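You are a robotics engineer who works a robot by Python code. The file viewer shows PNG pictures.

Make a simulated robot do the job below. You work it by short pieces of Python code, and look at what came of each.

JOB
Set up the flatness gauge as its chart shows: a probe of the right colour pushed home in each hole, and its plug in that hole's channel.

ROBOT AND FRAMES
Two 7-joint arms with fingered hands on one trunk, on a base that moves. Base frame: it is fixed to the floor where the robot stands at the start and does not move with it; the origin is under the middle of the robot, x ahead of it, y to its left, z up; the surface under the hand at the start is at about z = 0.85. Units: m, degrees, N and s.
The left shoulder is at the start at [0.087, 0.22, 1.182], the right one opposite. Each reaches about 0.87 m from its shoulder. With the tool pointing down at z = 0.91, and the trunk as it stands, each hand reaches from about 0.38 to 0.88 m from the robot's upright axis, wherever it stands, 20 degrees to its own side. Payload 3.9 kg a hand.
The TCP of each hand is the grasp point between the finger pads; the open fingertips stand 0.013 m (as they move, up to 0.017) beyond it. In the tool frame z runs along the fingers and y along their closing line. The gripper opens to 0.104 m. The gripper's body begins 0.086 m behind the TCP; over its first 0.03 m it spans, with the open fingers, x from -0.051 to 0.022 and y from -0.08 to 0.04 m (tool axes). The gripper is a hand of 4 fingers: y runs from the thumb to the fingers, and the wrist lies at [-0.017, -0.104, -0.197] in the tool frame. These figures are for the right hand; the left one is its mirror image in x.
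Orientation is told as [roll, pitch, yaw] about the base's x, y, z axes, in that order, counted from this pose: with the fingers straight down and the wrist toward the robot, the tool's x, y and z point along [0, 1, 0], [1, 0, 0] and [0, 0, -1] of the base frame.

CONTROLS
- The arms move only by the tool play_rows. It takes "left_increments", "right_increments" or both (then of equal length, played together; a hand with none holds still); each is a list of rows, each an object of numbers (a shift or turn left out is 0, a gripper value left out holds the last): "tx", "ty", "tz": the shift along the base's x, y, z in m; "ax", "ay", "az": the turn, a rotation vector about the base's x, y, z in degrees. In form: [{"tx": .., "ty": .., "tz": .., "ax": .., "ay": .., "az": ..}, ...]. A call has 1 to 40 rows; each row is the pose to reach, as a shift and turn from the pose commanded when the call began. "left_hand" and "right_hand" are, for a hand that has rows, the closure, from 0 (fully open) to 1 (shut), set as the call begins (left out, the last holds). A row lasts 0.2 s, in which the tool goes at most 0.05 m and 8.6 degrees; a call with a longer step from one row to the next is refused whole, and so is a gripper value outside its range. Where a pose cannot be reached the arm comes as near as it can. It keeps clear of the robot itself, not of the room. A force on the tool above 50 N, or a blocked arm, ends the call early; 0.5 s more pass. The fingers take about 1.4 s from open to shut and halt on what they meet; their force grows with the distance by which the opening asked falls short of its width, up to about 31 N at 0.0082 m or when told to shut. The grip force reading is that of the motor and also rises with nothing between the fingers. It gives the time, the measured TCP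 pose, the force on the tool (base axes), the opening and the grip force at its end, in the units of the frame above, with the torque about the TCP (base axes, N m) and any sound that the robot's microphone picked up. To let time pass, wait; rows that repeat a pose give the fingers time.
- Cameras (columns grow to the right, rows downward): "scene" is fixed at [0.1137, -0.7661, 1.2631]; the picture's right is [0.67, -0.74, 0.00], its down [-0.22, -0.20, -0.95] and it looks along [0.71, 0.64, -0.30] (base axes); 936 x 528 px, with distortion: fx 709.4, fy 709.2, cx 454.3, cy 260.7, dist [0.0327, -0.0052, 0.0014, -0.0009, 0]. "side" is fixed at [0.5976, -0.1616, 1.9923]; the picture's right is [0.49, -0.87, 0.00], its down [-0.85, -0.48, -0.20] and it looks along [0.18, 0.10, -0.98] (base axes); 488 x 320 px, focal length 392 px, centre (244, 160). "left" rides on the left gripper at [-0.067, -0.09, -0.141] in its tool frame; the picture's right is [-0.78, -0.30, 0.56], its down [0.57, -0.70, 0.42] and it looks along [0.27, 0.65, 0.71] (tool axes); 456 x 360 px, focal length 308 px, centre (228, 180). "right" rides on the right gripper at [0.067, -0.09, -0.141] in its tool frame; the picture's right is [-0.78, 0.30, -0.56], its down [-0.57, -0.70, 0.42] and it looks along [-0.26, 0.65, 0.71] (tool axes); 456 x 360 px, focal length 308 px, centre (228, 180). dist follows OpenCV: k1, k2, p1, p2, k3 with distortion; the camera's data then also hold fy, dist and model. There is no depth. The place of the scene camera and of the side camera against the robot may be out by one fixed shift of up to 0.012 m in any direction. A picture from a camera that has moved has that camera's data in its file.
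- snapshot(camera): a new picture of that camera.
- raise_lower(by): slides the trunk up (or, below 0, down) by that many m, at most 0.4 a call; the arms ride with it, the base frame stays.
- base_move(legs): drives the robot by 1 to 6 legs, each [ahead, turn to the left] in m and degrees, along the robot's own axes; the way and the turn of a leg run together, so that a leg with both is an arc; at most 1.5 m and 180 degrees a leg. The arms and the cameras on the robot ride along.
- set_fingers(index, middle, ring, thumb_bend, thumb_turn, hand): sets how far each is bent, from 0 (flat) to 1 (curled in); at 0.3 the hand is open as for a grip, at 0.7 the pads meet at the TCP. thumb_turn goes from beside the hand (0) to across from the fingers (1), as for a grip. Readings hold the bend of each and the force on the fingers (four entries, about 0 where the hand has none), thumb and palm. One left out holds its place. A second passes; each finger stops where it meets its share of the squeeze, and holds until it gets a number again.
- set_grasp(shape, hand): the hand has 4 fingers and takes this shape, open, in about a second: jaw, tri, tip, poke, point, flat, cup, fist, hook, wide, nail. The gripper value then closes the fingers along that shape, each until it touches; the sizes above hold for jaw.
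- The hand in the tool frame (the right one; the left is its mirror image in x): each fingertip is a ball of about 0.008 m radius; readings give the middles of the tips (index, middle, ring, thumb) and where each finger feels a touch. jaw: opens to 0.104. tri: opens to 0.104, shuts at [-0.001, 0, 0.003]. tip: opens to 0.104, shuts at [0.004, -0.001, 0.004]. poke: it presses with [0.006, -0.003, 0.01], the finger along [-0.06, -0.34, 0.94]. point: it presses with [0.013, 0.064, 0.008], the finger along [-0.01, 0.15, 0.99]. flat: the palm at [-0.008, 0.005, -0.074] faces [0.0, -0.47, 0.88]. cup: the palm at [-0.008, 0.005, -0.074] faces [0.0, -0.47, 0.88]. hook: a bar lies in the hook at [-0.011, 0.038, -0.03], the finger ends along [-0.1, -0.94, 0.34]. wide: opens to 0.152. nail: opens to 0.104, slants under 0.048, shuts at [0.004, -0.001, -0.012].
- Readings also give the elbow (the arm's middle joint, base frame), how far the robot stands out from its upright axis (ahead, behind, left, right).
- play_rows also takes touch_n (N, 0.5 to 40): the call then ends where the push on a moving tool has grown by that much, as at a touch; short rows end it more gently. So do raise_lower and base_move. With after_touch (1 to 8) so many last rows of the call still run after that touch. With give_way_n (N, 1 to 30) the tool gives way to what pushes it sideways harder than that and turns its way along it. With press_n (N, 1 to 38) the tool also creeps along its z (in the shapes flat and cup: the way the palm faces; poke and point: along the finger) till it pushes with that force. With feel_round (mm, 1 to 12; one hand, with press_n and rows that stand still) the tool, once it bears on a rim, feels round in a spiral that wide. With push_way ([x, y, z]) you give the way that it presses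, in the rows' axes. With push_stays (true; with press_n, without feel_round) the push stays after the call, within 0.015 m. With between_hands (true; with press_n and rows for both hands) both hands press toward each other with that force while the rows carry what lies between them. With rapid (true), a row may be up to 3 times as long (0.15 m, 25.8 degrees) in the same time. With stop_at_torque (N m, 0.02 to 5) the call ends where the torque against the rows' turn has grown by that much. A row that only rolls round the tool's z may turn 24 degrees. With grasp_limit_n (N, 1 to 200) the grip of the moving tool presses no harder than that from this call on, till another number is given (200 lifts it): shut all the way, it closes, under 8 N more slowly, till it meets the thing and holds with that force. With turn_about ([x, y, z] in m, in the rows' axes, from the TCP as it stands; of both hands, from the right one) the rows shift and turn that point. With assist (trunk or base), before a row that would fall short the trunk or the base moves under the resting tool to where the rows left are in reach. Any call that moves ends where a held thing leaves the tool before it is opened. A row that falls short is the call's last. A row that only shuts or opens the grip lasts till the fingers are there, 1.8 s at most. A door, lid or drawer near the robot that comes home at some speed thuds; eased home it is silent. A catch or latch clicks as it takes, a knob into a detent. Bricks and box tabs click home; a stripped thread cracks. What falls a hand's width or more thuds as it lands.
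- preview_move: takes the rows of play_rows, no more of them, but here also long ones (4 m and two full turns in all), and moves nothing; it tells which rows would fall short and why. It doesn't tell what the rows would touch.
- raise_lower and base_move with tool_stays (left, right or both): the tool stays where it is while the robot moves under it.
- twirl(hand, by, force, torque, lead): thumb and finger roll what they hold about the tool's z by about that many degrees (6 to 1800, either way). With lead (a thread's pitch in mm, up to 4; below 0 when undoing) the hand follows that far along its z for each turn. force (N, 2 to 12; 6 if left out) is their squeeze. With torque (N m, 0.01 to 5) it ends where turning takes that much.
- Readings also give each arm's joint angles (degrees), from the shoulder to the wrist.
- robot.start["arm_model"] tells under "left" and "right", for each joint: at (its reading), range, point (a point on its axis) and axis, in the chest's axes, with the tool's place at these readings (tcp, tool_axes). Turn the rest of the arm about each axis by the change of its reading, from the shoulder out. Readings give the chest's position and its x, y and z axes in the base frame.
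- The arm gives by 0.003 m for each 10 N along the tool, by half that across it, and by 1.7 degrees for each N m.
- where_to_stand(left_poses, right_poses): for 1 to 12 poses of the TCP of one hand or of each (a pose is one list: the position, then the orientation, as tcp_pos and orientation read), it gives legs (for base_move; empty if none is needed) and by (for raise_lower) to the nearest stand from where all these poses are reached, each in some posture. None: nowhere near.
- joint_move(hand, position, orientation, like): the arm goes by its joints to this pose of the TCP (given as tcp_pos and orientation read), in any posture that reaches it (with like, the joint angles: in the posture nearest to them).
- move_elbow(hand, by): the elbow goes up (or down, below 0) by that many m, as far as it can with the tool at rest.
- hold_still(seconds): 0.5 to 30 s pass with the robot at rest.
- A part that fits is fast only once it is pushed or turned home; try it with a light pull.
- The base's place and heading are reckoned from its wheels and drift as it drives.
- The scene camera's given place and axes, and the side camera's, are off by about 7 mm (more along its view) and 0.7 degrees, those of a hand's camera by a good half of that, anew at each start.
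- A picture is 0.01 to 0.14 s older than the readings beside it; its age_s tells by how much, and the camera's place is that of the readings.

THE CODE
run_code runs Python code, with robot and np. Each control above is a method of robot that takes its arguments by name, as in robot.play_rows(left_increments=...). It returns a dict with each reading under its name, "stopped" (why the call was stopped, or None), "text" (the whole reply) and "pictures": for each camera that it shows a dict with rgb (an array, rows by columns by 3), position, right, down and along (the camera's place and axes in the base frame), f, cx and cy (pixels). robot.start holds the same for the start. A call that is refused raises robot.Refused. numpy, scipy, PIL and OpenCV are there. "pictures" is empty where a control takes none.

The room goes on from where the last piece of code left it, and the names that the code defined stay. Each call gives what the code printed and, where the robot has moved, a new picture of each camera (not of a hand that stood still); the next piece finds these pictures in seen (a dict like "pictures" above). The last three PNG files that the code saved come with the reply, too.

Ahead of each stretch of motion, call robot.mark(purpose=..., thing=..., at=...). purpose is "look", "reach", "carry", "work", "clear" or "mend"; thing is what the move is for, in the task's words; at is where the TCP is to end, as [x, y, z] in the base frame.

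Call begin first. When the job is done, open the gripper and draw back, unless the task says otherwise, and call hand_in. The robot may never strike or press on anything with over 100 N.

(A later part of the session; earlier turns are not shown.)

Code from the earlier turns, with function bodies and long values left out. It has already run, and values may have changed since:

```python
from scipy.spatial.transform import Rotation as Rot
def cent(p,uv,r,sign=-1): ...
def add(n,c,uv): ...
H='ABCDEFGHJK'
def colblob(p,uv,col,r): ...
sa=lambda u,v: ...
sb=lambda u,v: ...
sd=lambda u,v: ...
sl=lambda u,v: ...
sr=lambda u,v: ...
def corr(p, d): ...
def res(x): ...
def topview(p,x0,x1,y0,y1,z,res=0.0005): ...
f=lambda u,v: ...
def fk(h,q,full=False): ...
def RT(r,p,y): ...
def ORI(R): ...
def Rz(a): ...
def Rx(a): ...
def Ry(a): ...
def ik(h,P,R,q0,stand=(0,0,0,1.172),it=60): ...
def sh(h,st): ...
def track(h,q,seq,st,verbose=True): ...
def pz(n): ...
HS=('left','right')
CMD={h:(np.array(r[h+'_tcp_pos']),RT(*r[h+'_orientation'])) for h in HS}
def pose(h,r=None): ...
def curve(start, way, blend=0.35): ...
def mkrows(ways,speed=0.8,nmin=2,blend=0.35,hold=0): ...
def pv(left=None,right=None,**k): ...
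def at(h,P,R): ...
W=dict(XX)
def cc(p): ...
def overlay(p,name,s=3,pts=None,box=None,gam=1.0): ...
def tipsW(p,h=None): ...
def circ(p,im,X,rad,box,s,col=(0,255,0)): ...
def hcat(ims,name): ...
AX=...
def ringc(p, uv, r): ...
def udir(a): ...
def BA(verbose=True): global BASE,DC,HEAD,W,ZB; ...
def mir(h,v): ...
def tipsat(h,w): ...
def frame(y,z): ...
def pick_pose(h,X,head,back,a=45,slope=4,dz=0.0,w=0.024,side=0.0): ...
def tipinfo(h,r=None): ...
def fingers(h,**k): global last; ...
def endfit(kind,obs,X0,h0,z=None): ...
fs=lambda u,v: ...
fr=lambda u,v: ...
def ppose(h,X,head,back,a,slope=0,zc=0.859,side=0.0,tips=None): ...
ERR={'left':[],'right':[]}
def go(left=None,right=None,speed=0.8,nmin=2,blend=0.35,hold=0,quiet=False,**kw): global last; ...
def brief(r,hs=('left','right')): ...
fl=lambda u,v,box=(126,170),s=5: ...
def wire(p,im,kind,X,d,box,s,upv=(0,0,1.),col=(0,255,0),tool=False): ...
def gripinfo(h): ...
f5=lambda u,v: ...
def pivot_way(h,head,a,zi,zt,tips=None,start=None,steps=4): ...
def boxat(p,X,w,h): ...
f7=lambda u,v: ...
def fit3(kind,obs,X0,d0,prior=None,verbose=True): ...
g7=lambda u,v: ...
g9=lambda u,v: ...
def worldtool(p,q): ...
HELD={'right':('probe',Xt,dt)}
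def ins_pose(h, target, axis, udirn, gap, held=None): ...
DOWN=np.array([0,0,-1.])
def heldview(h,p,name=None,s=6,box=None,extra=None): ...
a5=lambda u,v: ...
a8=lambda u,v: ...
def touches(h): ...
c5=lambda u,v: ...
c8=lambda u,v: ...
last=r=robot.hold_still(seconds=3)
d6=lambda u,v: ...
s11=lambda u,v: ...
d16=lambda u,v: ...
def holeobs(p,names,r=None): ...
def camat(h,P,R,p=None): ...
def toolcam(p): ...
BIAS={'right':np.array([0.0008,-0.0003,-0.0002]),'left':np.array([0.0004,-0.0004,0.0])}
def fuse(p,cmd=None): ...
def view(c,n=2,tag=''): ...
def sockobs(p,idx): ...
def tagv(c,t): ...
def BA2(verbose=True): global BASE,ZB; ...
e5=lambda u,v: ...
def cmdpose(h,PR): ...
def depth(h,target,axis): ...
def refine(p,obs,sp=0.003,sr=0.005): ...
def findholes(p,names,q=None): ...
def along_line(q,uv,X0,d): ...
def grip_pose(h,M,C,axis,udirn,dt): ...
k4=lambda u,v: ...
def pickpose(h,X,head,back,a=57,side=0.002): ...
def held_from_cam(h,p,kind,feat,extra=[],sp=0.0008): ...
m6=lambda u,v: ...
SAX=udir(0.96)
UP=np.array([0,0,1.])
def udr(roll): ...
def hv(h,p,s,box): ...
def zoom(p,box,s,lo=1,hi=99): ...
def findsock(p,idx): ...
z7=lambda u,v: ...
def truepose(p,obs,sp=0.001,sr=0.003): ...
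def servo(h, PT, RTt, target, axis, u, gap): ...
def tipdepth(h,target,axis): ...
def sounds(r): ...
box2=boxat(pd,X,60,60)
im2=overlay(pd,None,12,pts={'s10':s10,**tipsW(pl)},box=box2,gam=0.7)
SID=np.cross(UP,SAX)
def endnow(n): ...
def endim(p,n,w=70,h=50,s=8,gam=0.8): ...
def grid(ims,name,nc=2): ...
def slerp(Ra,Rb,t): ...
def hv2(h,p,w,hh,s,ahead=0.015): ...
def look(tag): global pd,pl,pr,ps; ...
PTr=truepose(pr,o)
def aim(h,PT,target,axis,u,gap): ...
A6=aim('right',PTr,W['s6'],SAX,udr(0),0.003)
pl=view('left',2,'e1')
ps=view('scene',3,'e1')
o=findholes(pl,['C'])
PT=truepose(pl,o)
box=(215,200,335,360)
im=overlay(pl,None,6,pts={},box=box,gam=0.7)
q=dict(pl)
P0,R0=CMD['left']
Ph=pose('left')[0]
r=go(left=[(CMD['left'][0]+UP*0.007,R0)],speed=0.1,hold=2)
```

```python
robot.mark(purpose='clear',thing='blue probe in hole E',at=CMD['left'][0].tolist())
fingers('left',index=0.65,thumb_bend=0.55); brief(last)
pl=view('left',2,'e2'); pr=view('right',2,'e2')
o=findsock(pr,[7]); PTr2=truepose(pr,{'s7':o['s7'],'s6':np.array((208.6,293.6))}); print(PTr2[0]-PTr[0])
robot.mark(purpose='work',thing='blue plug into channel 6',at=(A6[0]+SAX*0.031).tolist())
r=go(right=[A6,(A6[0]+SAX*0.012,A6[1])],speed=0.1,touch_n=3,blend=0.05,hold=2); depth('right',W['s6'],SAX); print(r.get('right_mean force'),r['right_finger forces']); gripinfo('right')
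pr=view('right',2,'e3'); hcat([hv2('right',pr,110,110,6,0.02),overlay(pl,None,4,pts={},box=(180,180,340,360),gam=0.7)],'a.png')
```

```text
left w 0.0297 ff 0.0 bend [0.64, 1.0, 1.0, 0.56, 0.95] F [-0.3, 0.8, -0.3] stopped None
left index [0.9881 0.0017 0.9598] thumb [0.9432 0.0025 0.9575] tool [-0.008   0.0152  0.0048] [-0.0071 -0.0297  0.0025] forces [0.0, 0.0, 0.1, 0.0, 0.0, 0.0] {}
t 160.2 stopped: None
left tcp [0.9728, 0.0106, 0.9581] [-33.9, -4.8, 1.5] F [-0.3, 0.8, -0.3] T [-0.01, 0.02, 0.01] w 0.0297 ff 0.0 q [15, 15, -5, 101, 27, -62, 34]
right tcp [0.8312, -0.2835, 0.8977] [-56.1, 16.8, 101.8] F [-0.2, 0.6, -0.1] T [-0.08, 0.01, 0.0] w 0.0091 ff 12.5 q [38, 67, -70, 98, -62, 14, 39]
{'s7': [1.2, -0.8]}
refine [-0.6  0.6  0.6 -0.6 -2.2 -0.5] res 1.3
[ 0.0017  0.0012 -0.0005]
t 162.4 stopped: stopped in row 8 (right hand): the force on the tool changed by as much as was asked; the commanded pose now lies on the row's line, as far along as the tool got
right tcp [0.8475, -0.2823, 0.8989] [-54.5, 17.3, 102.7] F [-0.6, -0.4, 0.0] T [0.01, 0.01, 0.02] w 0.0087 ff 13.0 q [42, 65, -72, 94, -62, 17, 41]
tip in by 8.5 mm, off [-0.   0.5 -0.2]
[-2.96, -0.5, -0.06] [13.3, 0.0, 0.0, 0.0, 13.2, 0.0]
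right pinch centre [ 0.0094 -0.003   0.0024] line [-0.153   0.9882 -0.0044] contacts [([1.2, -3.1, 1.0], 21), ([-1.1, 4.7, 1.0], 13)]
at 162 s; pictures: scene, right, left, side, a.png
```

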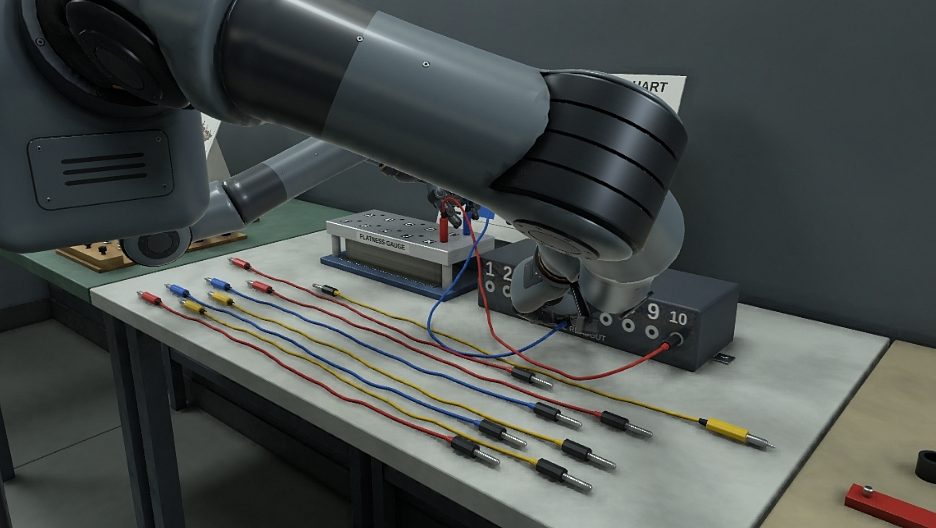

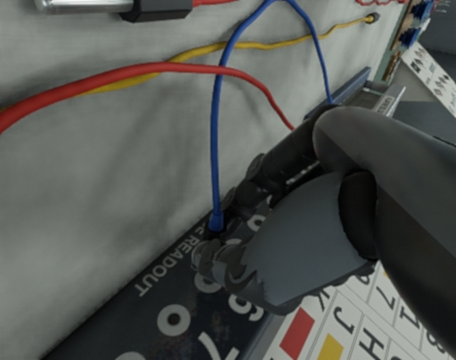

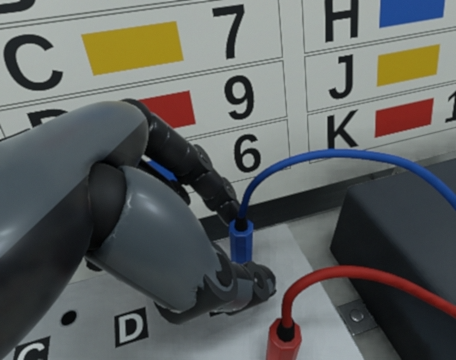

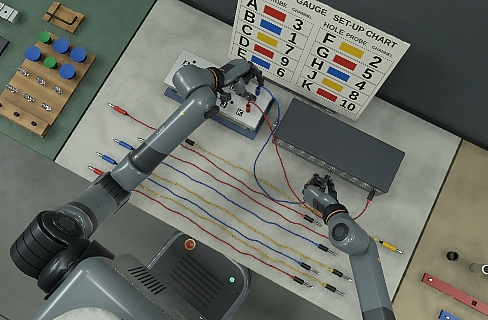

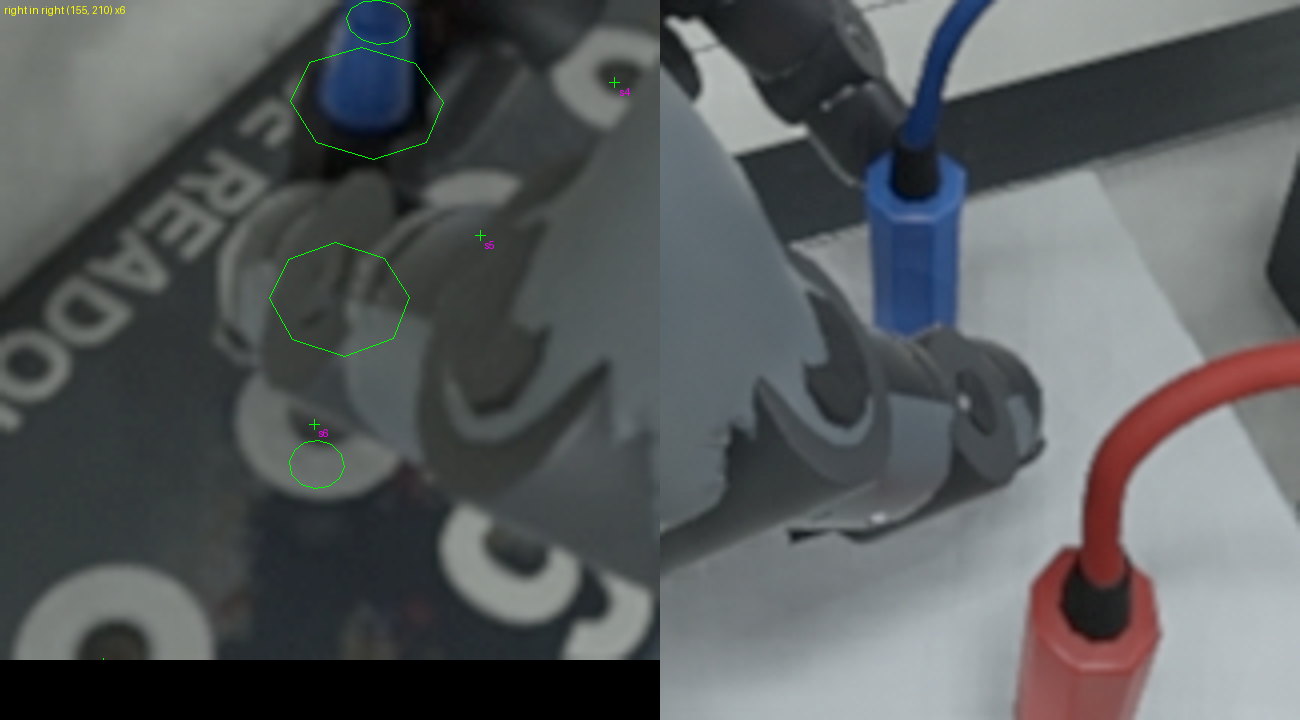

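```python
P0,R0=CMD['right']
r=go(right=[(P0+SAX*0.030,R0)],speed=0.1,touch_n=10.5,hold=2); depth('right',W['s6'],SAX); print(r.get('right_mean force'),r['right_finger forces'],'cmd',1000*(CMD['right'][0]-P0)); gripinfo('right')
```

```text
t 163.8 stopped: stopped in row 4 (right hand): the force on the tool changed by as much as was asked; the commanded pose now lies on the row's line, as far along as the tool got
right tcp [0.854, -0.2821, 0.8982] [-54.3, 17.3, 102.8] F [2.8, -1.6, 0.8] T [0.0, 0.0, -0.04] w 0.0087 ff 13.4 q [43, 64, -72, 93, -62, 18, 41]
tip in by 15.0 mm, off [-0.   0.6 -1. ]
None [12.8, 0.1, 0.1, 0.0, 14.4, 0.1] cmd [6.9163 0.1159 0.    ]
right pinch centre [ 0.009  -0.003   0.0018] line [-0.1223  0.9911  0.0524] contacts [([1.6, -2.3, 0.4], 30), ([0.2, 5.5, 1.5], 15)]
at 164 s; pictures: scene, right, side
```

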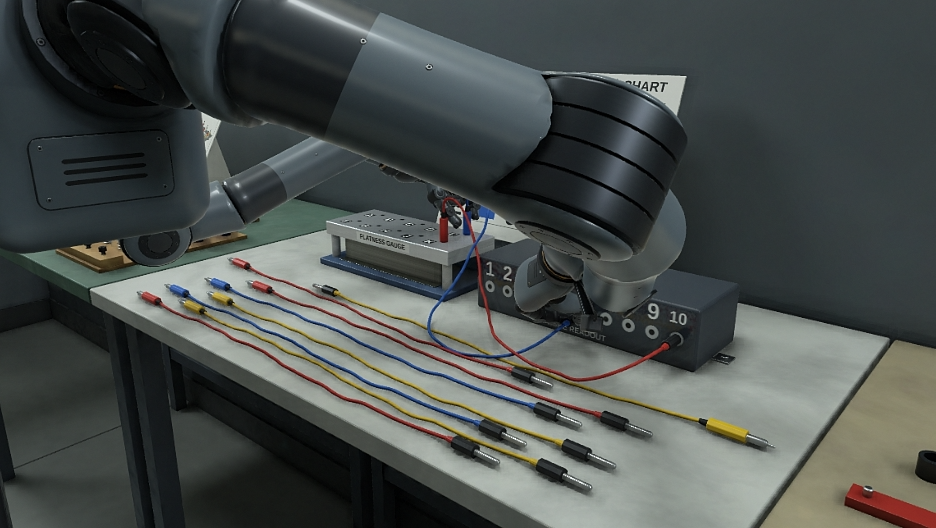

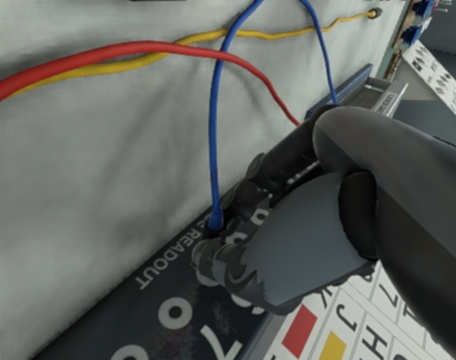

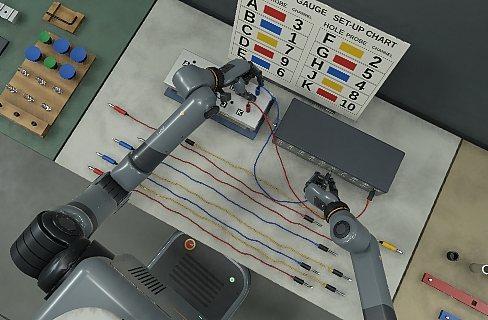

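```python
P0,R0=CMD['right']
r=go(right=[(P0+SAX*0.025-SID*0.0007+UP*0.0005,R0)],speed=0.08,touch_n=17,hold=2); depth('right',W['s6'],SAX); print(r.get('right_mean force'),r['right_finger forces'],'cmd',1000*(CMD['right'][0]-P0)); gripinfo('right')
```

```text
t 165.5 stopped: stopped in row 6 (right hand): the force on the tool changed by as much as was asked; the commanded pose now lies on the row's line, as far along as the tool got
right tcp [0.8582, -0.2774, 0.8966] [-53.6, 17.0, 103.3] F [-3.3, 5.1, -1.7] T [-0.01, -0.03, -0.03] w 0.0107 ff 4.7 q [44, 63, -72, 92, -61, 19, 41]
tip in by 19.1 mm, off [-0.1  5.5 -3.2]
None [6.9, 0.0, 0.0, 0.0, 2.0, 0.0] cmd [ 4.1994 -0.0472  0.084 ]
right pinch centre [ 0.0022 -0.0085  0.0028] line [ 0.3354  0.9337 -0.1258] contacts [([2.7, -5.5, -0.2], 47), ([3.4, 5.8, 2.0], 26)]
at 165 s; pictures: scene, right, side
```

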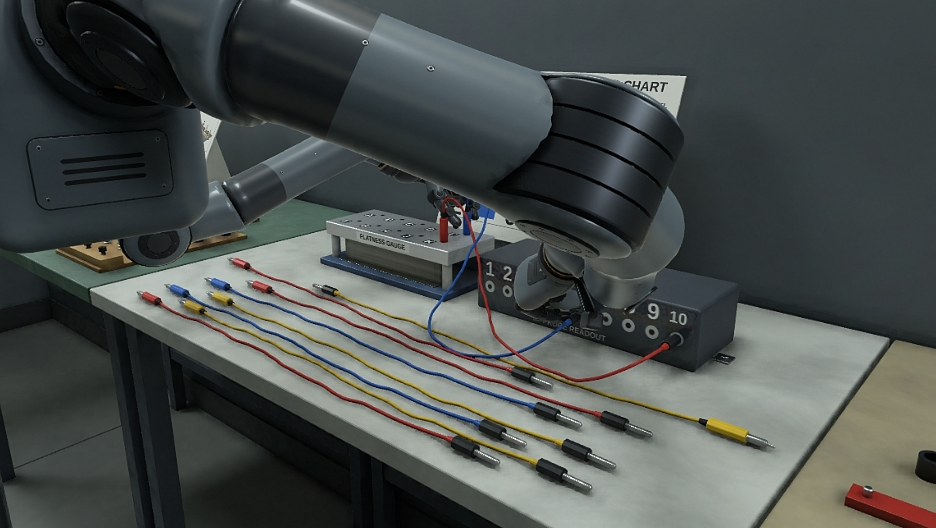

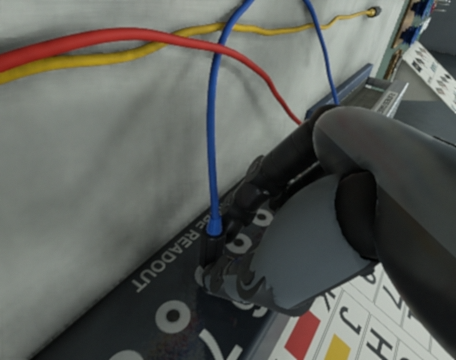

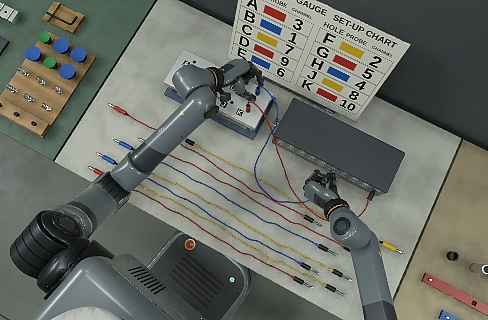

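```python
print('\n'.join(l for l in r['text'].split('\n') if not l.startswith('left_')))
pr=view('right',3,'e4'); ps=view('scene',3,'e4'); pd=view('side',3,'e4')
o=findsock(pr,[7,8]); PT=truepose(pr,o); print(PT[0]-CMD['right'][0])
def rel(X,s): e=np.array(X)-W[s]; return np.round(1000*np.array([e@SAX,e@SID,e[2]]),1)
for i in (0,3): print(i,rel(PT[0]+PT[1]@np.array(r['right_fingertips'][i]),'s6'))
q=dict(pr); q.update(camat('right',*PT,pr)); box=(165,195,275,325)
im=overlay(q,None,7,pts={'s6':W['s6'],'s7':W['s7']},box=box,gam=0.55)
for dd,col in ((0.019,(0,255,0)),(0.0285,(255,255,0))): wire(q,im,'plug',W['s6']+SAX*(dd-0.0425),SAX,box,7,col=col)
box2=boxat(pd,W['s6']-SAX*0.02,50,50); im2=overlay(pd,None,14,pts={'s6':W['s6']},box=box2,gam=0.6)
for dd,col in ((0.019,(0,255,0)),): wire(pd,im2,'plug',W['s6']+SAX*(dd-0.0425),SAX,box2,14,col=col)
hcat([im,im2],'a.png')
```

```text
time_s: 165.5
right_tcp_pos: [0.8582, -0.2774, 0.8966]
right_orientation: [-53.6, 17.0, 103.3]
right_wrist_force: [-3.3, 5.1, -1.7]
right_wrist_torque: [-0.01, -0.03, -0.03]
right_grip_width: 0.0107
right_finger_force: 4.7
right_shape: fingers
right_bend: [0.72, 1.0, 1.0, 0.68, 1.0]
right_finger forces: [6.9, 0.0, 0.0, 0.0, 2.0, 0.0]
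right_fingertips: [[0.0066, 0.0037, 0.0012], [-0.0107, -0.0064, -0.0561], [-0.0299, -0.0098, -0.0606], [-0.0022, -0.0208, 0.0045]]
right_touch: [[0.0093, -0.0018, 0.001], -, -, [0.0012, -0.015, 0.0065]]
right_joint angles: [43.8, 63.3, -72.1, 91.6, -61.4, 19.0, 41.4]
right_elbow: [0.4583, -0.5432, 1.1758]
right joints allow a turn about the tool's z of: [110.0, -220.0]
trunk travel left (down, up): [-0.714, 0.226]
robot x, y, heading: [0.2972, -0.0592, -10.0]
stands out: [0.691, 0.24, 0.355, 0.514]
chest position: [0.2967, -0.0601, 1.2614]
chest axes: [[0.9847, -0.1744, 0.0003], [0.1744, 0.9847, -0.0008], [-0.0002, 0.0008, 1.0]]
stopped in row 6 (right hand): the force on the tool changed by as much as was asked; the commanded pose now lies on the row's line, as far along as the tool got
Traceback (most recent call last):
  File "code101", line 3, in <module>
    o=findsock(pr,[7,8]); PT=truepose(pr,o); print(PT[0]-CMD['right'][0])
  File "code69", line 11, in findsock
    c,a=ringc(p,uv,0.007*q['f']/z); out[n]=c
        ~~~~~^^^^^^^^^^^^^^^^^^^^^
  File "code16", line 9, in ringc
    n,lab=cv2.connectedComponents((w<th).astype(np.uint8)); l=lab[int(v)-y0,int(u)-x0]
                                                              ~~~^^^^^^^^^^^^^^^^^^^^^
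IndexError: index 61 is out of bounds for axis 0 with size 19
at 165 s; pictures: none, as the robot has not moved
```

```python
o=findsock(pr,[7]); PT=truepose(pr,o); print(PT[0]-CMD['right'][0])
def rel(X,s): e=np.array(X)-W[s]; return np.round(1000*np.array([e@SAX,e@SID,e[2]]),1)
for i in (0,3): print(i,rel(PT[0]+PT[1]@np.array(r['right_fingertips'][i]),'s6'))
q=dict(pr); q.update(camat('right',*PT,pr)); box=(165,195,275,325)
im=overlay(q,None,7,pts={'s6':W['s6'],'s7':W['s7']},box=box,gam=0.55)
for dd,col in ((0.019,(0,255,0)),(0.0285,(255,255,0))): wire(q,im,'plug',W['s6']+SAX*(dd-0.0425),SAX,box,7,col=col)
box2=boxat(pd,W['s6']-SAX*0.02,50,50); im2=overlay(pd,None,14,pts={'s6':W['s6']},box=box2,gam=0.6)
for dd,col in ((0.019,(0,255,0)),): wire(pd,im2,'plug',W['s6']+SAX*(dd-0.0425),SAX,box2,14,col=col)
hcat([im,im2],'a.png')
```

```text
{'s7': [2.4, -0.1]}
refine [-0.9 -0.  -0.2 -0.  -1.4  0.6] res 0.1
[ 0.0002  0.0025 -0.0002]
0 [-28.5  10.6   0.3]
3 [-16.2  -9.1  12.5]
at 165 s; pictures: a.png
```

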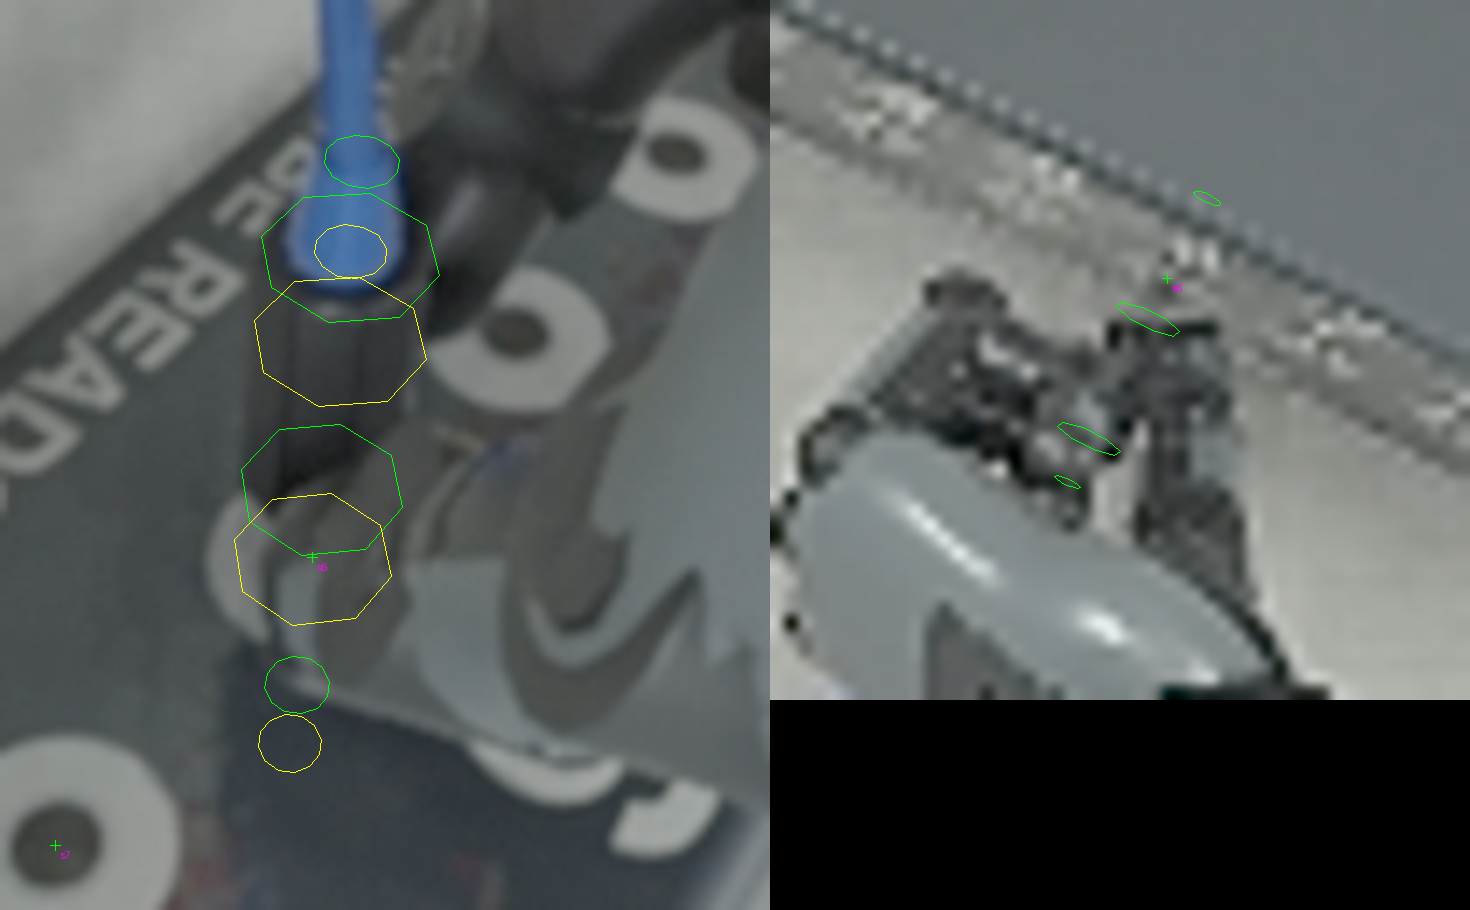

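```python
def go(left=None,right=None,speed=0.8,nmin=2,blend=0.35,hold=0,quiet=False,**kw):
    global last
    ways={h:w for h,w in (('left',left),('right',right)) if w}
    rows=mkrows(ways,speed,nmin,blend,hold)
    r=robot.play_rows(**rows,**kw); last=r
    for h,w in ways.items():
        Pm,Rm=pose(h,r)
        if 'feel_round' in kw or 'give_way_n' in kw: CMD[h]=(Pm-BIAS[h],Rm)
        elif 'press_n' in kw:
            d=np.array(kw['push_way'],float); d/=np.linalg.norm(d); P=np.array(w[-1][0],float); CMD[h]=(P+d*((Pm-BIAS[h]-P)@d),w[-1][1])
        elif r['stopped']:
            s,A=curve(CMD[h],w,blend); s2=np.linspace(0,s[-1],400); B=np.array([np.interp(s2,s,A[:,j]) for j in range(7)]).T
            i=np.argmin(np.linalg.norm(B[:,:3]-(Pm-BIAS[h]),axis=1)+0.05*(Rot.from_quat(B[:,3:])*Rot.from_matrix(Rm).inv()).magnitude())
            CMD[h]=(B[i,:3],Rot.from_quat(B[i,3:]).as_matrix()) if 'row\'s line' in str(r['stopped']) else (Pm-BIAS[h],Rm)
        else:
            CMD[h]=(np.array(w[-1][0],float),w[-1][1]); ERR[h].append(np.r_[Pm-CMD[h][0],np.degrees(Rot.from_matrix(Rm@CMD[h][1].T).as_rotvec())])
    if not quiet: brief(r,tuple(ways))
    elif r['stopped'] or sounds(r): print('stopped',r['stopped'],sounds(r))
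    return r
robot.mark(purpose='mend',thing='new hold on the blue plug in channel 6',at=(CMD['right'][0]-SAX*0.018).tolist())
r=fingers('right',index=0.66,thumb_bend=0.57,thumb_turn=0.945); brief(r)
pr=view('right',3,'e5'); o=findsock(pr,[7]); PT=truepose(pr,o); print('true-cmd',PT[0]-CMD['right'][0],'meas-cmd',pose('right')[0]-CMD['right'][0],np.degrees(Rot.from_matrix(PT[1]@CMD['right'][1].T).as_rotvec()))
for i in (0,3): print(i,rel(PT[0]+PT[1]@np.array(r['right_fingertips'][i]),'s6'))
q=dict(pr); q.update(camat('right',*PT,pr)); box=(165,195,275,325)
im=overlay(q,None,7,pts={'s6':W['s6'],'s7':W['s7'],'s5':W['s5'],'s4':W['s4']},box=box,gam=0.55)
wire(q,im,'plug',W['s6']+SAX*(0.018-0.0425),SAX,box,7); im.save('a.png')
```

```text
right w 0.0262 ff 0.1 bend [0.66, 1.0, 1.0, 0.56, 0.95] F [0.5, -0.4, 0.9] stopped None
right index [ 0.8557 -0.2744  0.8855] thumb [ 0.8634 -0.3131  0.8986] tool [0.0081 0.0132 0.0038] [ 0.008  -0.0283  0.0026] forces [0.1, 0.0, 0.1, 0.0, 0.0, 0.0] {}
t 166.8 stopped: None
left tcp [0.9726, 0.0066, 0.9571] [-33.8, -4.7, 1.2] F [0.6, 1.0, -0.7] T [0.03, 0.03, -0.01] w 0.0296 ff 0.1 q [15, 15, -5, 101, 27, -62, 35]
right tcp [0.8595, -0.2838, 0.8978] [-54.2, 17.3, 102.6] F [0.5, -0.4, 0.9] T [-0.02, 0.01, 0.02] w 0.0262 ff 0.1 q [43, 63, -72, 92, -61, 18, 41]
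{'s7': [3.1, -2.1]}
refine [-1.2  0.7 -0.5 -1.3 -1.9  0.6] res 0.2
true-cmd [ 0.0013 -0.0025  0.0006] meas-cmd [ 0.0013 -0.002   0.0004] [-0.0186  0.2869 -0.5681]
0 [-27.9  14.   -4.3]
3 [-20.8 -24.8   8.8]
at 167 s; pictures: scene, right, side, a.png
```

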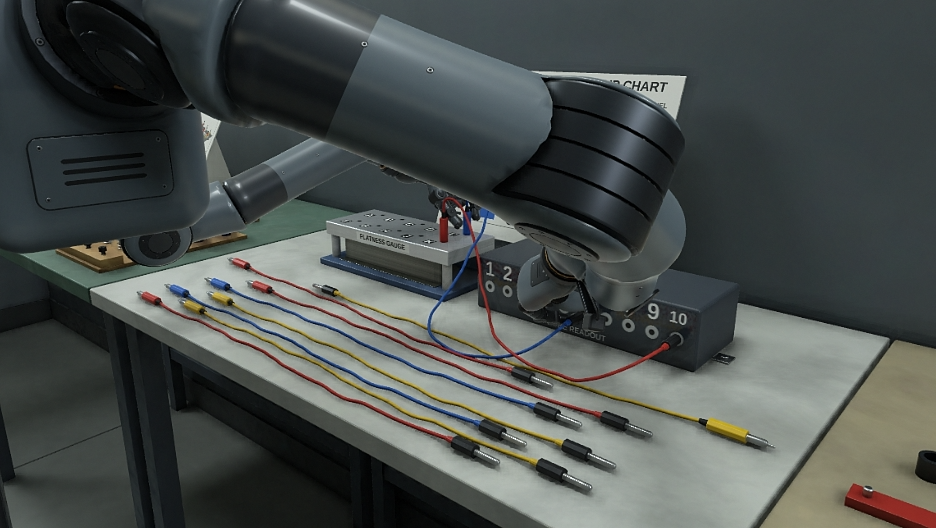

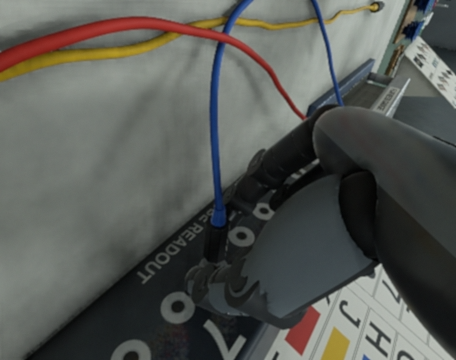

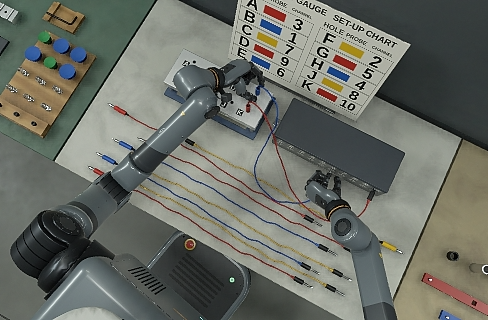

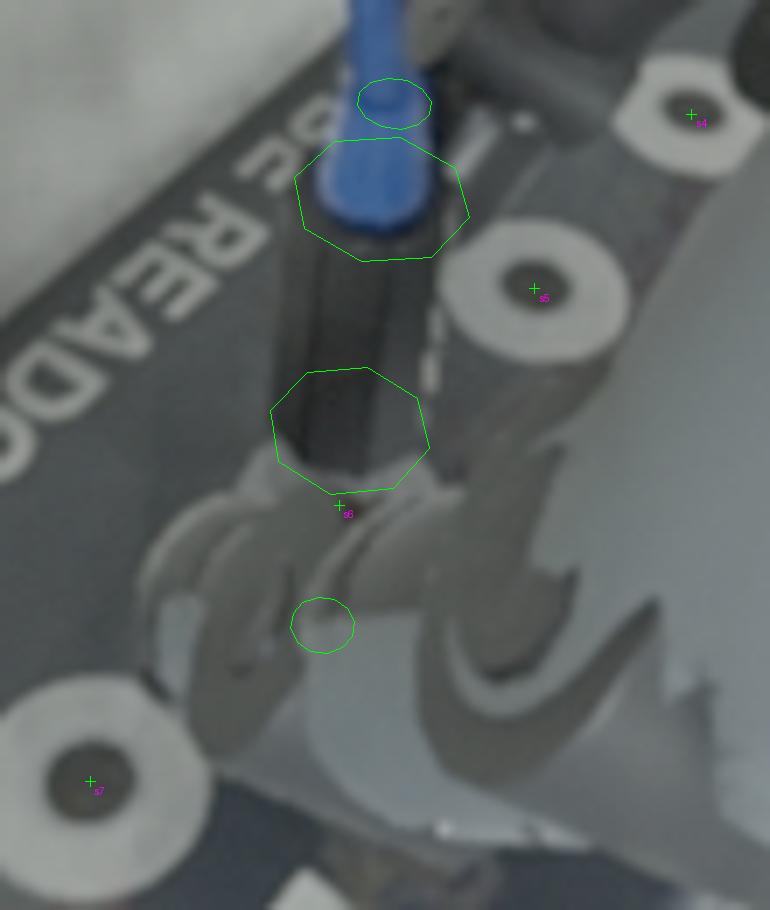

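```python
BIAS['right']=PT[0]-CMD['right'][0]
def upt(h): return mir(h,[-0.85,0,-0.53])
def ins_pose(h,target,axis,udirn,gap,held=None):
    kind,Xt,dt=held or HELD[h]; axis=np.array(axis,float); axis/=np.linalg.norm(axis)
    Ft=frame(dt,upt(h)); Fw=frame(axis,np.array(udirn,float)); R=Fw@Ft.T
    return np.array(target)-axis*gap-R@(Xt+dt*AX[kind]['tip']),R
DT={h:mir(h,[-0.53,0,0.85]) for h in HS}
Pb,Rb=grip_pose('right',np.array([0.0075,-0.004,0.002]),W['s6']-SAX*0.0485,SAX,udr(-8),DT['right'])
print(Pb,ORI(Rb),CMD['right'][0])
go(right=[(Pb,Rb)],speed=0.4)
r=fingers('right',index=0.73,thumb_bend=0.69); gripinfo('right')
pr=view('right',3,'e6'); P,R=pr['pose']
for i in (0,3): print(i,rel(P+R@np.array(r['right_fingertips'][i]),'s6'))
im=overlay(pr,None,7,pts={'s6':W['s6'],'s7':W['s7'],'s5':W['s5'],'s4':W['s4']},box=box,gam=0.55)
wire(pr,im,'plug',W['s6']+SAX*(0.016-0.0425),SAX,box,7); im.save('a.png')
```

```text
[ 0.8362 -0.2817  0.8962] [-58.0552   8.      90.96  ] [ 0.8582 -0.2818  0.8974]
t 168.3 stopped: None
right tcp [0.8388, -0.282, 0.8977] [-57.7, 7.7, 90.9] F [-0.8, -0.5, -0.4] T [0.05, 0.02, 0.0] w 0.0258 ff 0.0 q [31, 64, -65, 98, -57, 6, 41]
right w 0.0022 ff 10.6 bend [0.72, 1.0, 1.0, 0.68, 0.98] F [-0.7, -2.0, 0.8] stopped None
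right index [ 0.8349 -0.281   0.8918] thumb [ 0.8387 -0.2976  0.8938] tool [0.0068 0.003  0.0006] [ 0.0051 -0.0137  0.0039] forces [9.9, 0.1, 0.1, 0.1, 12.0, 0.0] {'right_touch': [[0.0074, -0.0009, 0.0015], None, None, [0.0057, -0.0097, 0.0058]]}
right pinch centre [ 0.006  -0.0054  0.0022] line [ 0.0994  0.9762 -0.1929] contacts [([0.6, -3.9, 0.9], 14), ([0.6, 4.0, 1.9], 36)]
0 [-49.1   8.5   0.9]
3 [-45.5  -8.1   2.9]
at 170 s; pictures: scene, right, side, a.png
```

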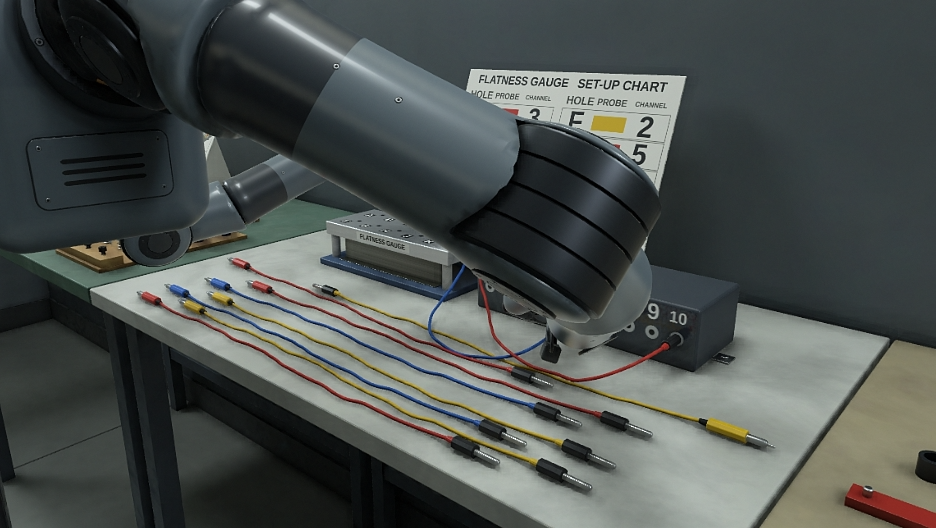

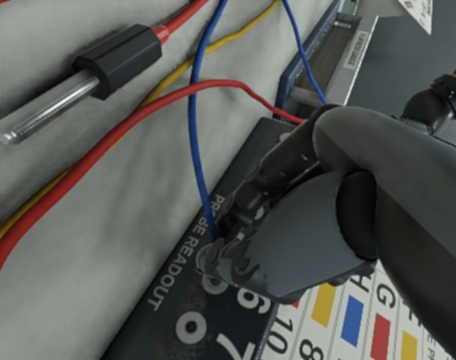

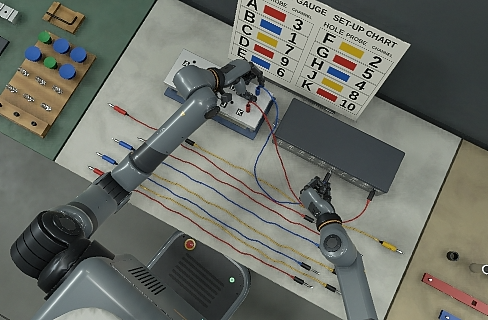

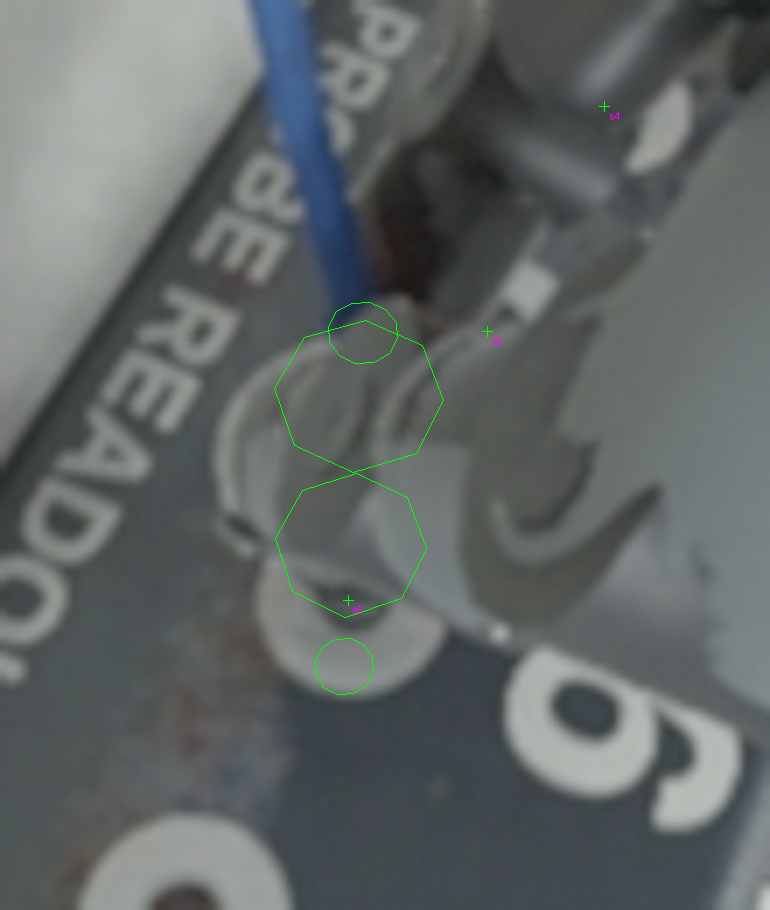

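```python
P0,R0=CMD['right']; Ph=pose('right')[0]
robot.mark(purpose='work',thing='blue plug home in channel 6',at=(P0+SAX*0.014).tolist())
r=go(right=[(P0+SAX*0.003-SID*0.0015,R0),(P0+SAX*0.027-SID*0.0015,R0)],speed=0.08,touch_n=19,hold=2,blend=0.05); print(r.get('right_mean force'),r['right_finger forces'],'cmd',1000*(CMD['right'][0]-P0),'moved',1000*(pose('right')[0]-Ph)); gripinfo('right')
pr=view('right',3,'e7'); P,R=pr['pose']
for i in (0,3): print(i,rel(P+R@np.array(r['right_fingertips'][i]),'s6'))
```

```text
t 171.9 stopped: stopped in row 9 (right hand): the force on the tool changed by as much as was asked; the commanded pose now lies on the row's line, as far along as the tool got
right tcp [0.8503, -0.2833, 0.8963] [-57.1, 7.9, 90.2] F [-7.1, -2.4, 1.7] T [-0.03, 0.08, -0.17] w 0.0026 ff 14.1 q [34, 63, -67, 96, -57, 7, 42]
  | heard: snap
None [11.0, 0.0, 0.0, 0.1, 17.7, 0.0] cmd [12.8303 -1.2852  0.    ] moved [12.3 -0.2 -1.9]
right pinch centre [ 0.006  -0.0044  0.0015] line [ 0.0582  0.9773 -0.2036] contacts [([0.1, -5.4, 2.3], 12), ([-0.1, 3.8, 3.2], 52)]
0 [-36.6   8.3   0.5]
3 [-33.3  -8.5   1.8]
at 172 s; pictures: scene, right, side
```

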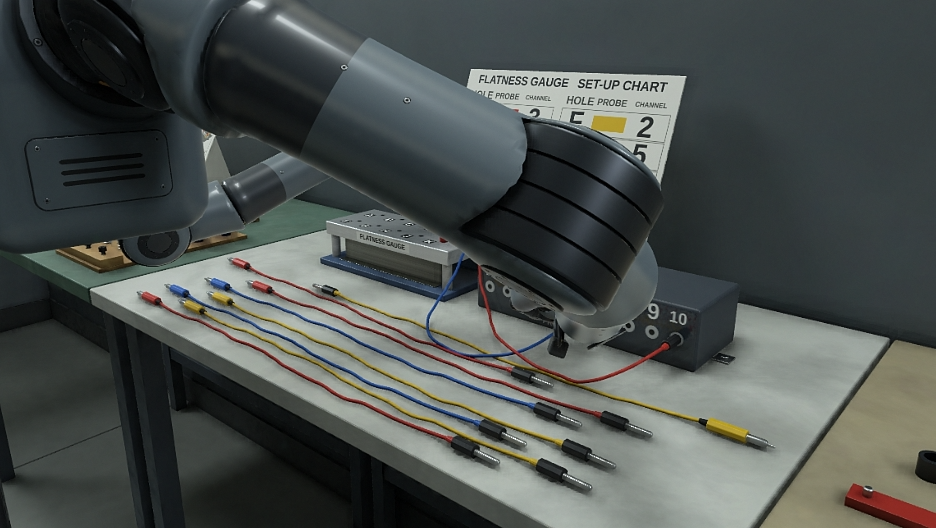

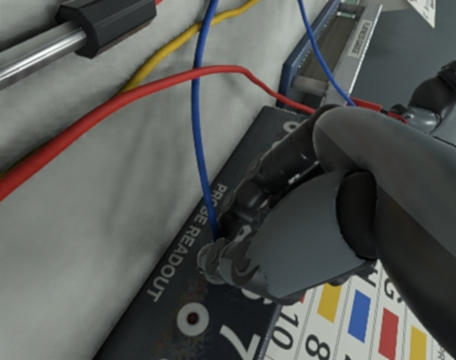

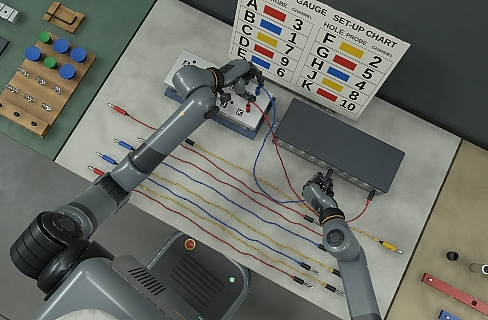

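```python
P0,R0=CMD['right']; Ph=pose('right')[0]
robot.mark(purpose='work',thing='light pull on the blue plug in channel 6',at=(P0-SAX*0.009).tolist())
r=go(right=[(P0-SAX*0.009-SID*0.001,R0)],speed=0.1,hold=2); print(r.get('right_mean force'),r['right_finger forces'],'moved',1000*(pose('right')[0]-Ph)); gripinfo('right')
robot.mark(purpose='clear',thing='blue plug in channel 6',at=CMD['right'][0].tolist())
fingers('right',index=0.67,thumb_bend=0.58)
pl=view('left',3,'k0'); o=findholes(pl,['C']); print(o)
overlay(pl,'a.png',3,pts={k:W[k] for k in H}|{k+'t':W[k]+UP*0.04 for k in 'EK'},gam=0.8)
```

```text
t 173.4 stopped: None
right tcp [0.8463, -0.2851, 0.8964] [-57.8, 7.8, 90.6] F [3.6, 1.8, 1.5] T [0.01, -0.04, 0.02] w 0.0019 ff 7.8 q [31, 63, -64, 97, -57, 7, 40]
[3.62, 0.55, 1.33] [7.9, 0.0, 0.0, 0.0, 7.2, 0.0] moved [-4.  -1.8  0.1]
right pinch centre [ 0.0099 -0.0049  0.0027] line [-0.3504  0.9303 -0.1087] contacts [([1.3, -5.0, 1.5], 12), ([-3.1, 5.9, 0.8], 15)]
right w 0.0247 ff 0.1 bend [0.68, 1.0, 1.0, 0.58, 0.96] F [0.0, 0.3, -0.5] stopped None
right index [ 0.8429 -0.2748  0.8872] thumb [ 0.8437 -0.3142  0.8927] tool [0.0078 0.0114 0.0026] [ 0.0074 -0.0284  0.0028] forces [0.0, 0.0, 0.1, 0.0, 0.0, 0.1] {}
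{'C': array([ 67.2053, 317.7197])}
at 174 s; pictures: scene, right, side, a.png
```

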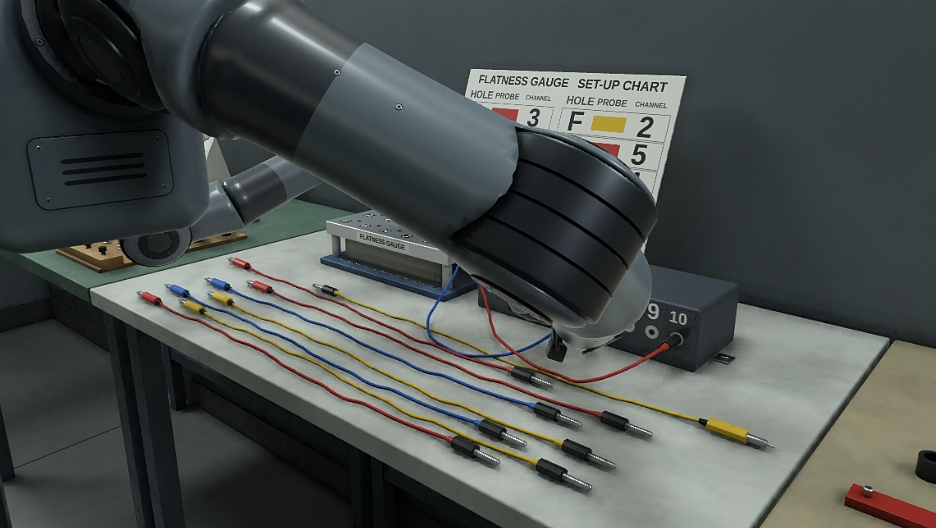

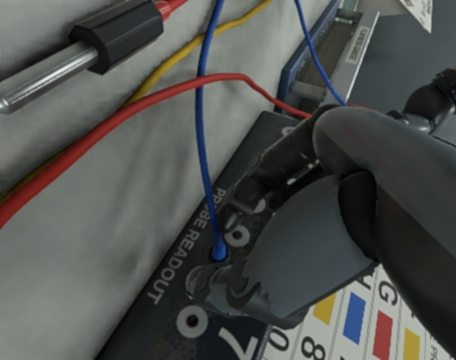

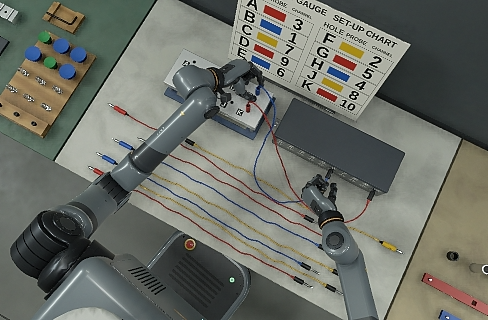

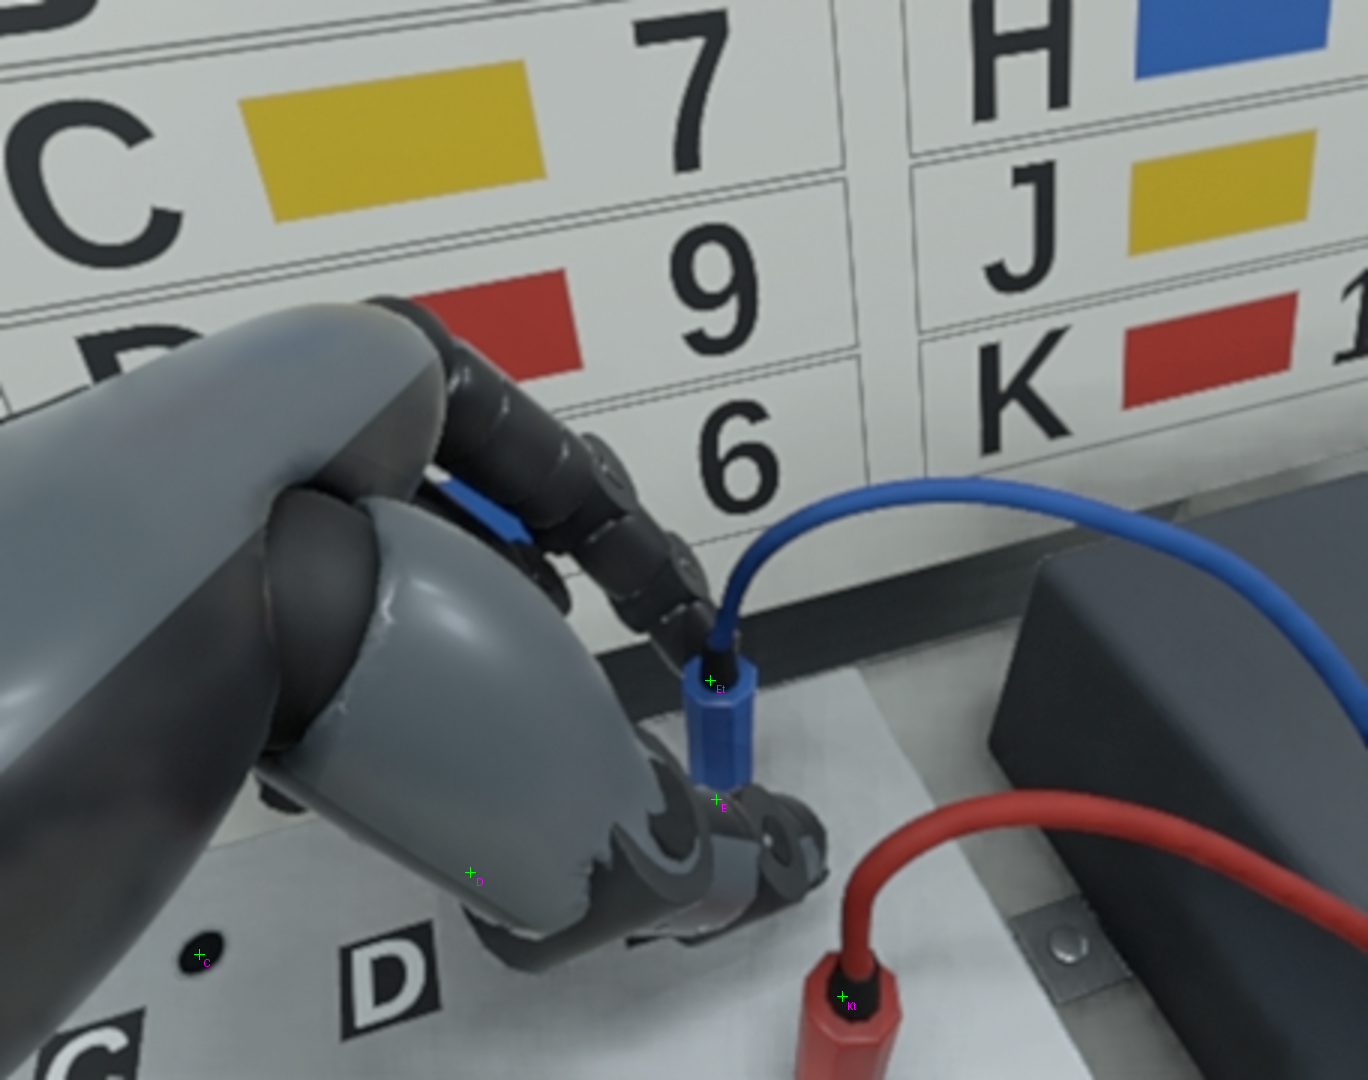

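```python
W['Et']=W['E']+UP*0.04; W['Kt']=W['K']+UP*0.04
PT=truepose(pl,{'C':o['C'],'Et':np.array([720,680])/3,'Kt':np.array([852,999])/3},sp=0.002); del W['Et'],W['Kt']
print(PT[0]-CMD['left'][0],pose('left')[0]-CMD['left'][0],BIAS['left'])
BIAS['left']=PT[0]-CMD['left'][0]
PK,RK=grip_pose('left',np.array([-0.0075,-0.004,0.003]),W['K']+UP*0.029+udir(98)*(-0.0005),DOWN,udir(98),DT['left'])
P0,R0=CMD['left']; u=udir(98)
robot.mark(purpose='reach',thing='red probe in hole K, to check its seat',at=PK.tolist())
r=go(left=[(P0+u*0.028+UP*0.008,R0),(PK+u*0.028+UP*0.008,RK),(PK,RK)],speed=0.4,blend=0.25)
pl=view('left',3,'k1'); P,R=pl['pose']
for i in (0,3): print(i,np.round(1000*(P+R@np.array(r['left_fingertips'][i])-W['K']),1))
box=(190,180,310,320); im=overlay(pl,None,6,pts={k:W[k] for k in H},box=box,gam=0.7); wire(pl,im,'probe',W['K']+UP*0.02,DOWN,box,6,upv=(1,0,0)); im.save('a.png')
```

```text
refine [-1.4  0.6  1.1  1.5 -0.5 -4.3] res 2.0
[ 0.0033  0.0021 -0.0028] [ 0.0033  0.0013 -0.0024] [ 0.0004 -0.0004  0.    ]
t 176.1 stopped: None
left tcp [0.9139, 0.0083, 0.9584] [-31.9, -0.6, 7.9] F [-0.6, -0.1, 0.3] T [0.0, 0.02, 0.03] w 0.0296 ff 0.1 q [7, 12, -8, 113, 15, -70, 45]
0 [18.6  0.8 27.9]
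3 [-26.2  -3.5  29.1]
at 176 s; pictures: scene, left, side, a.png
```

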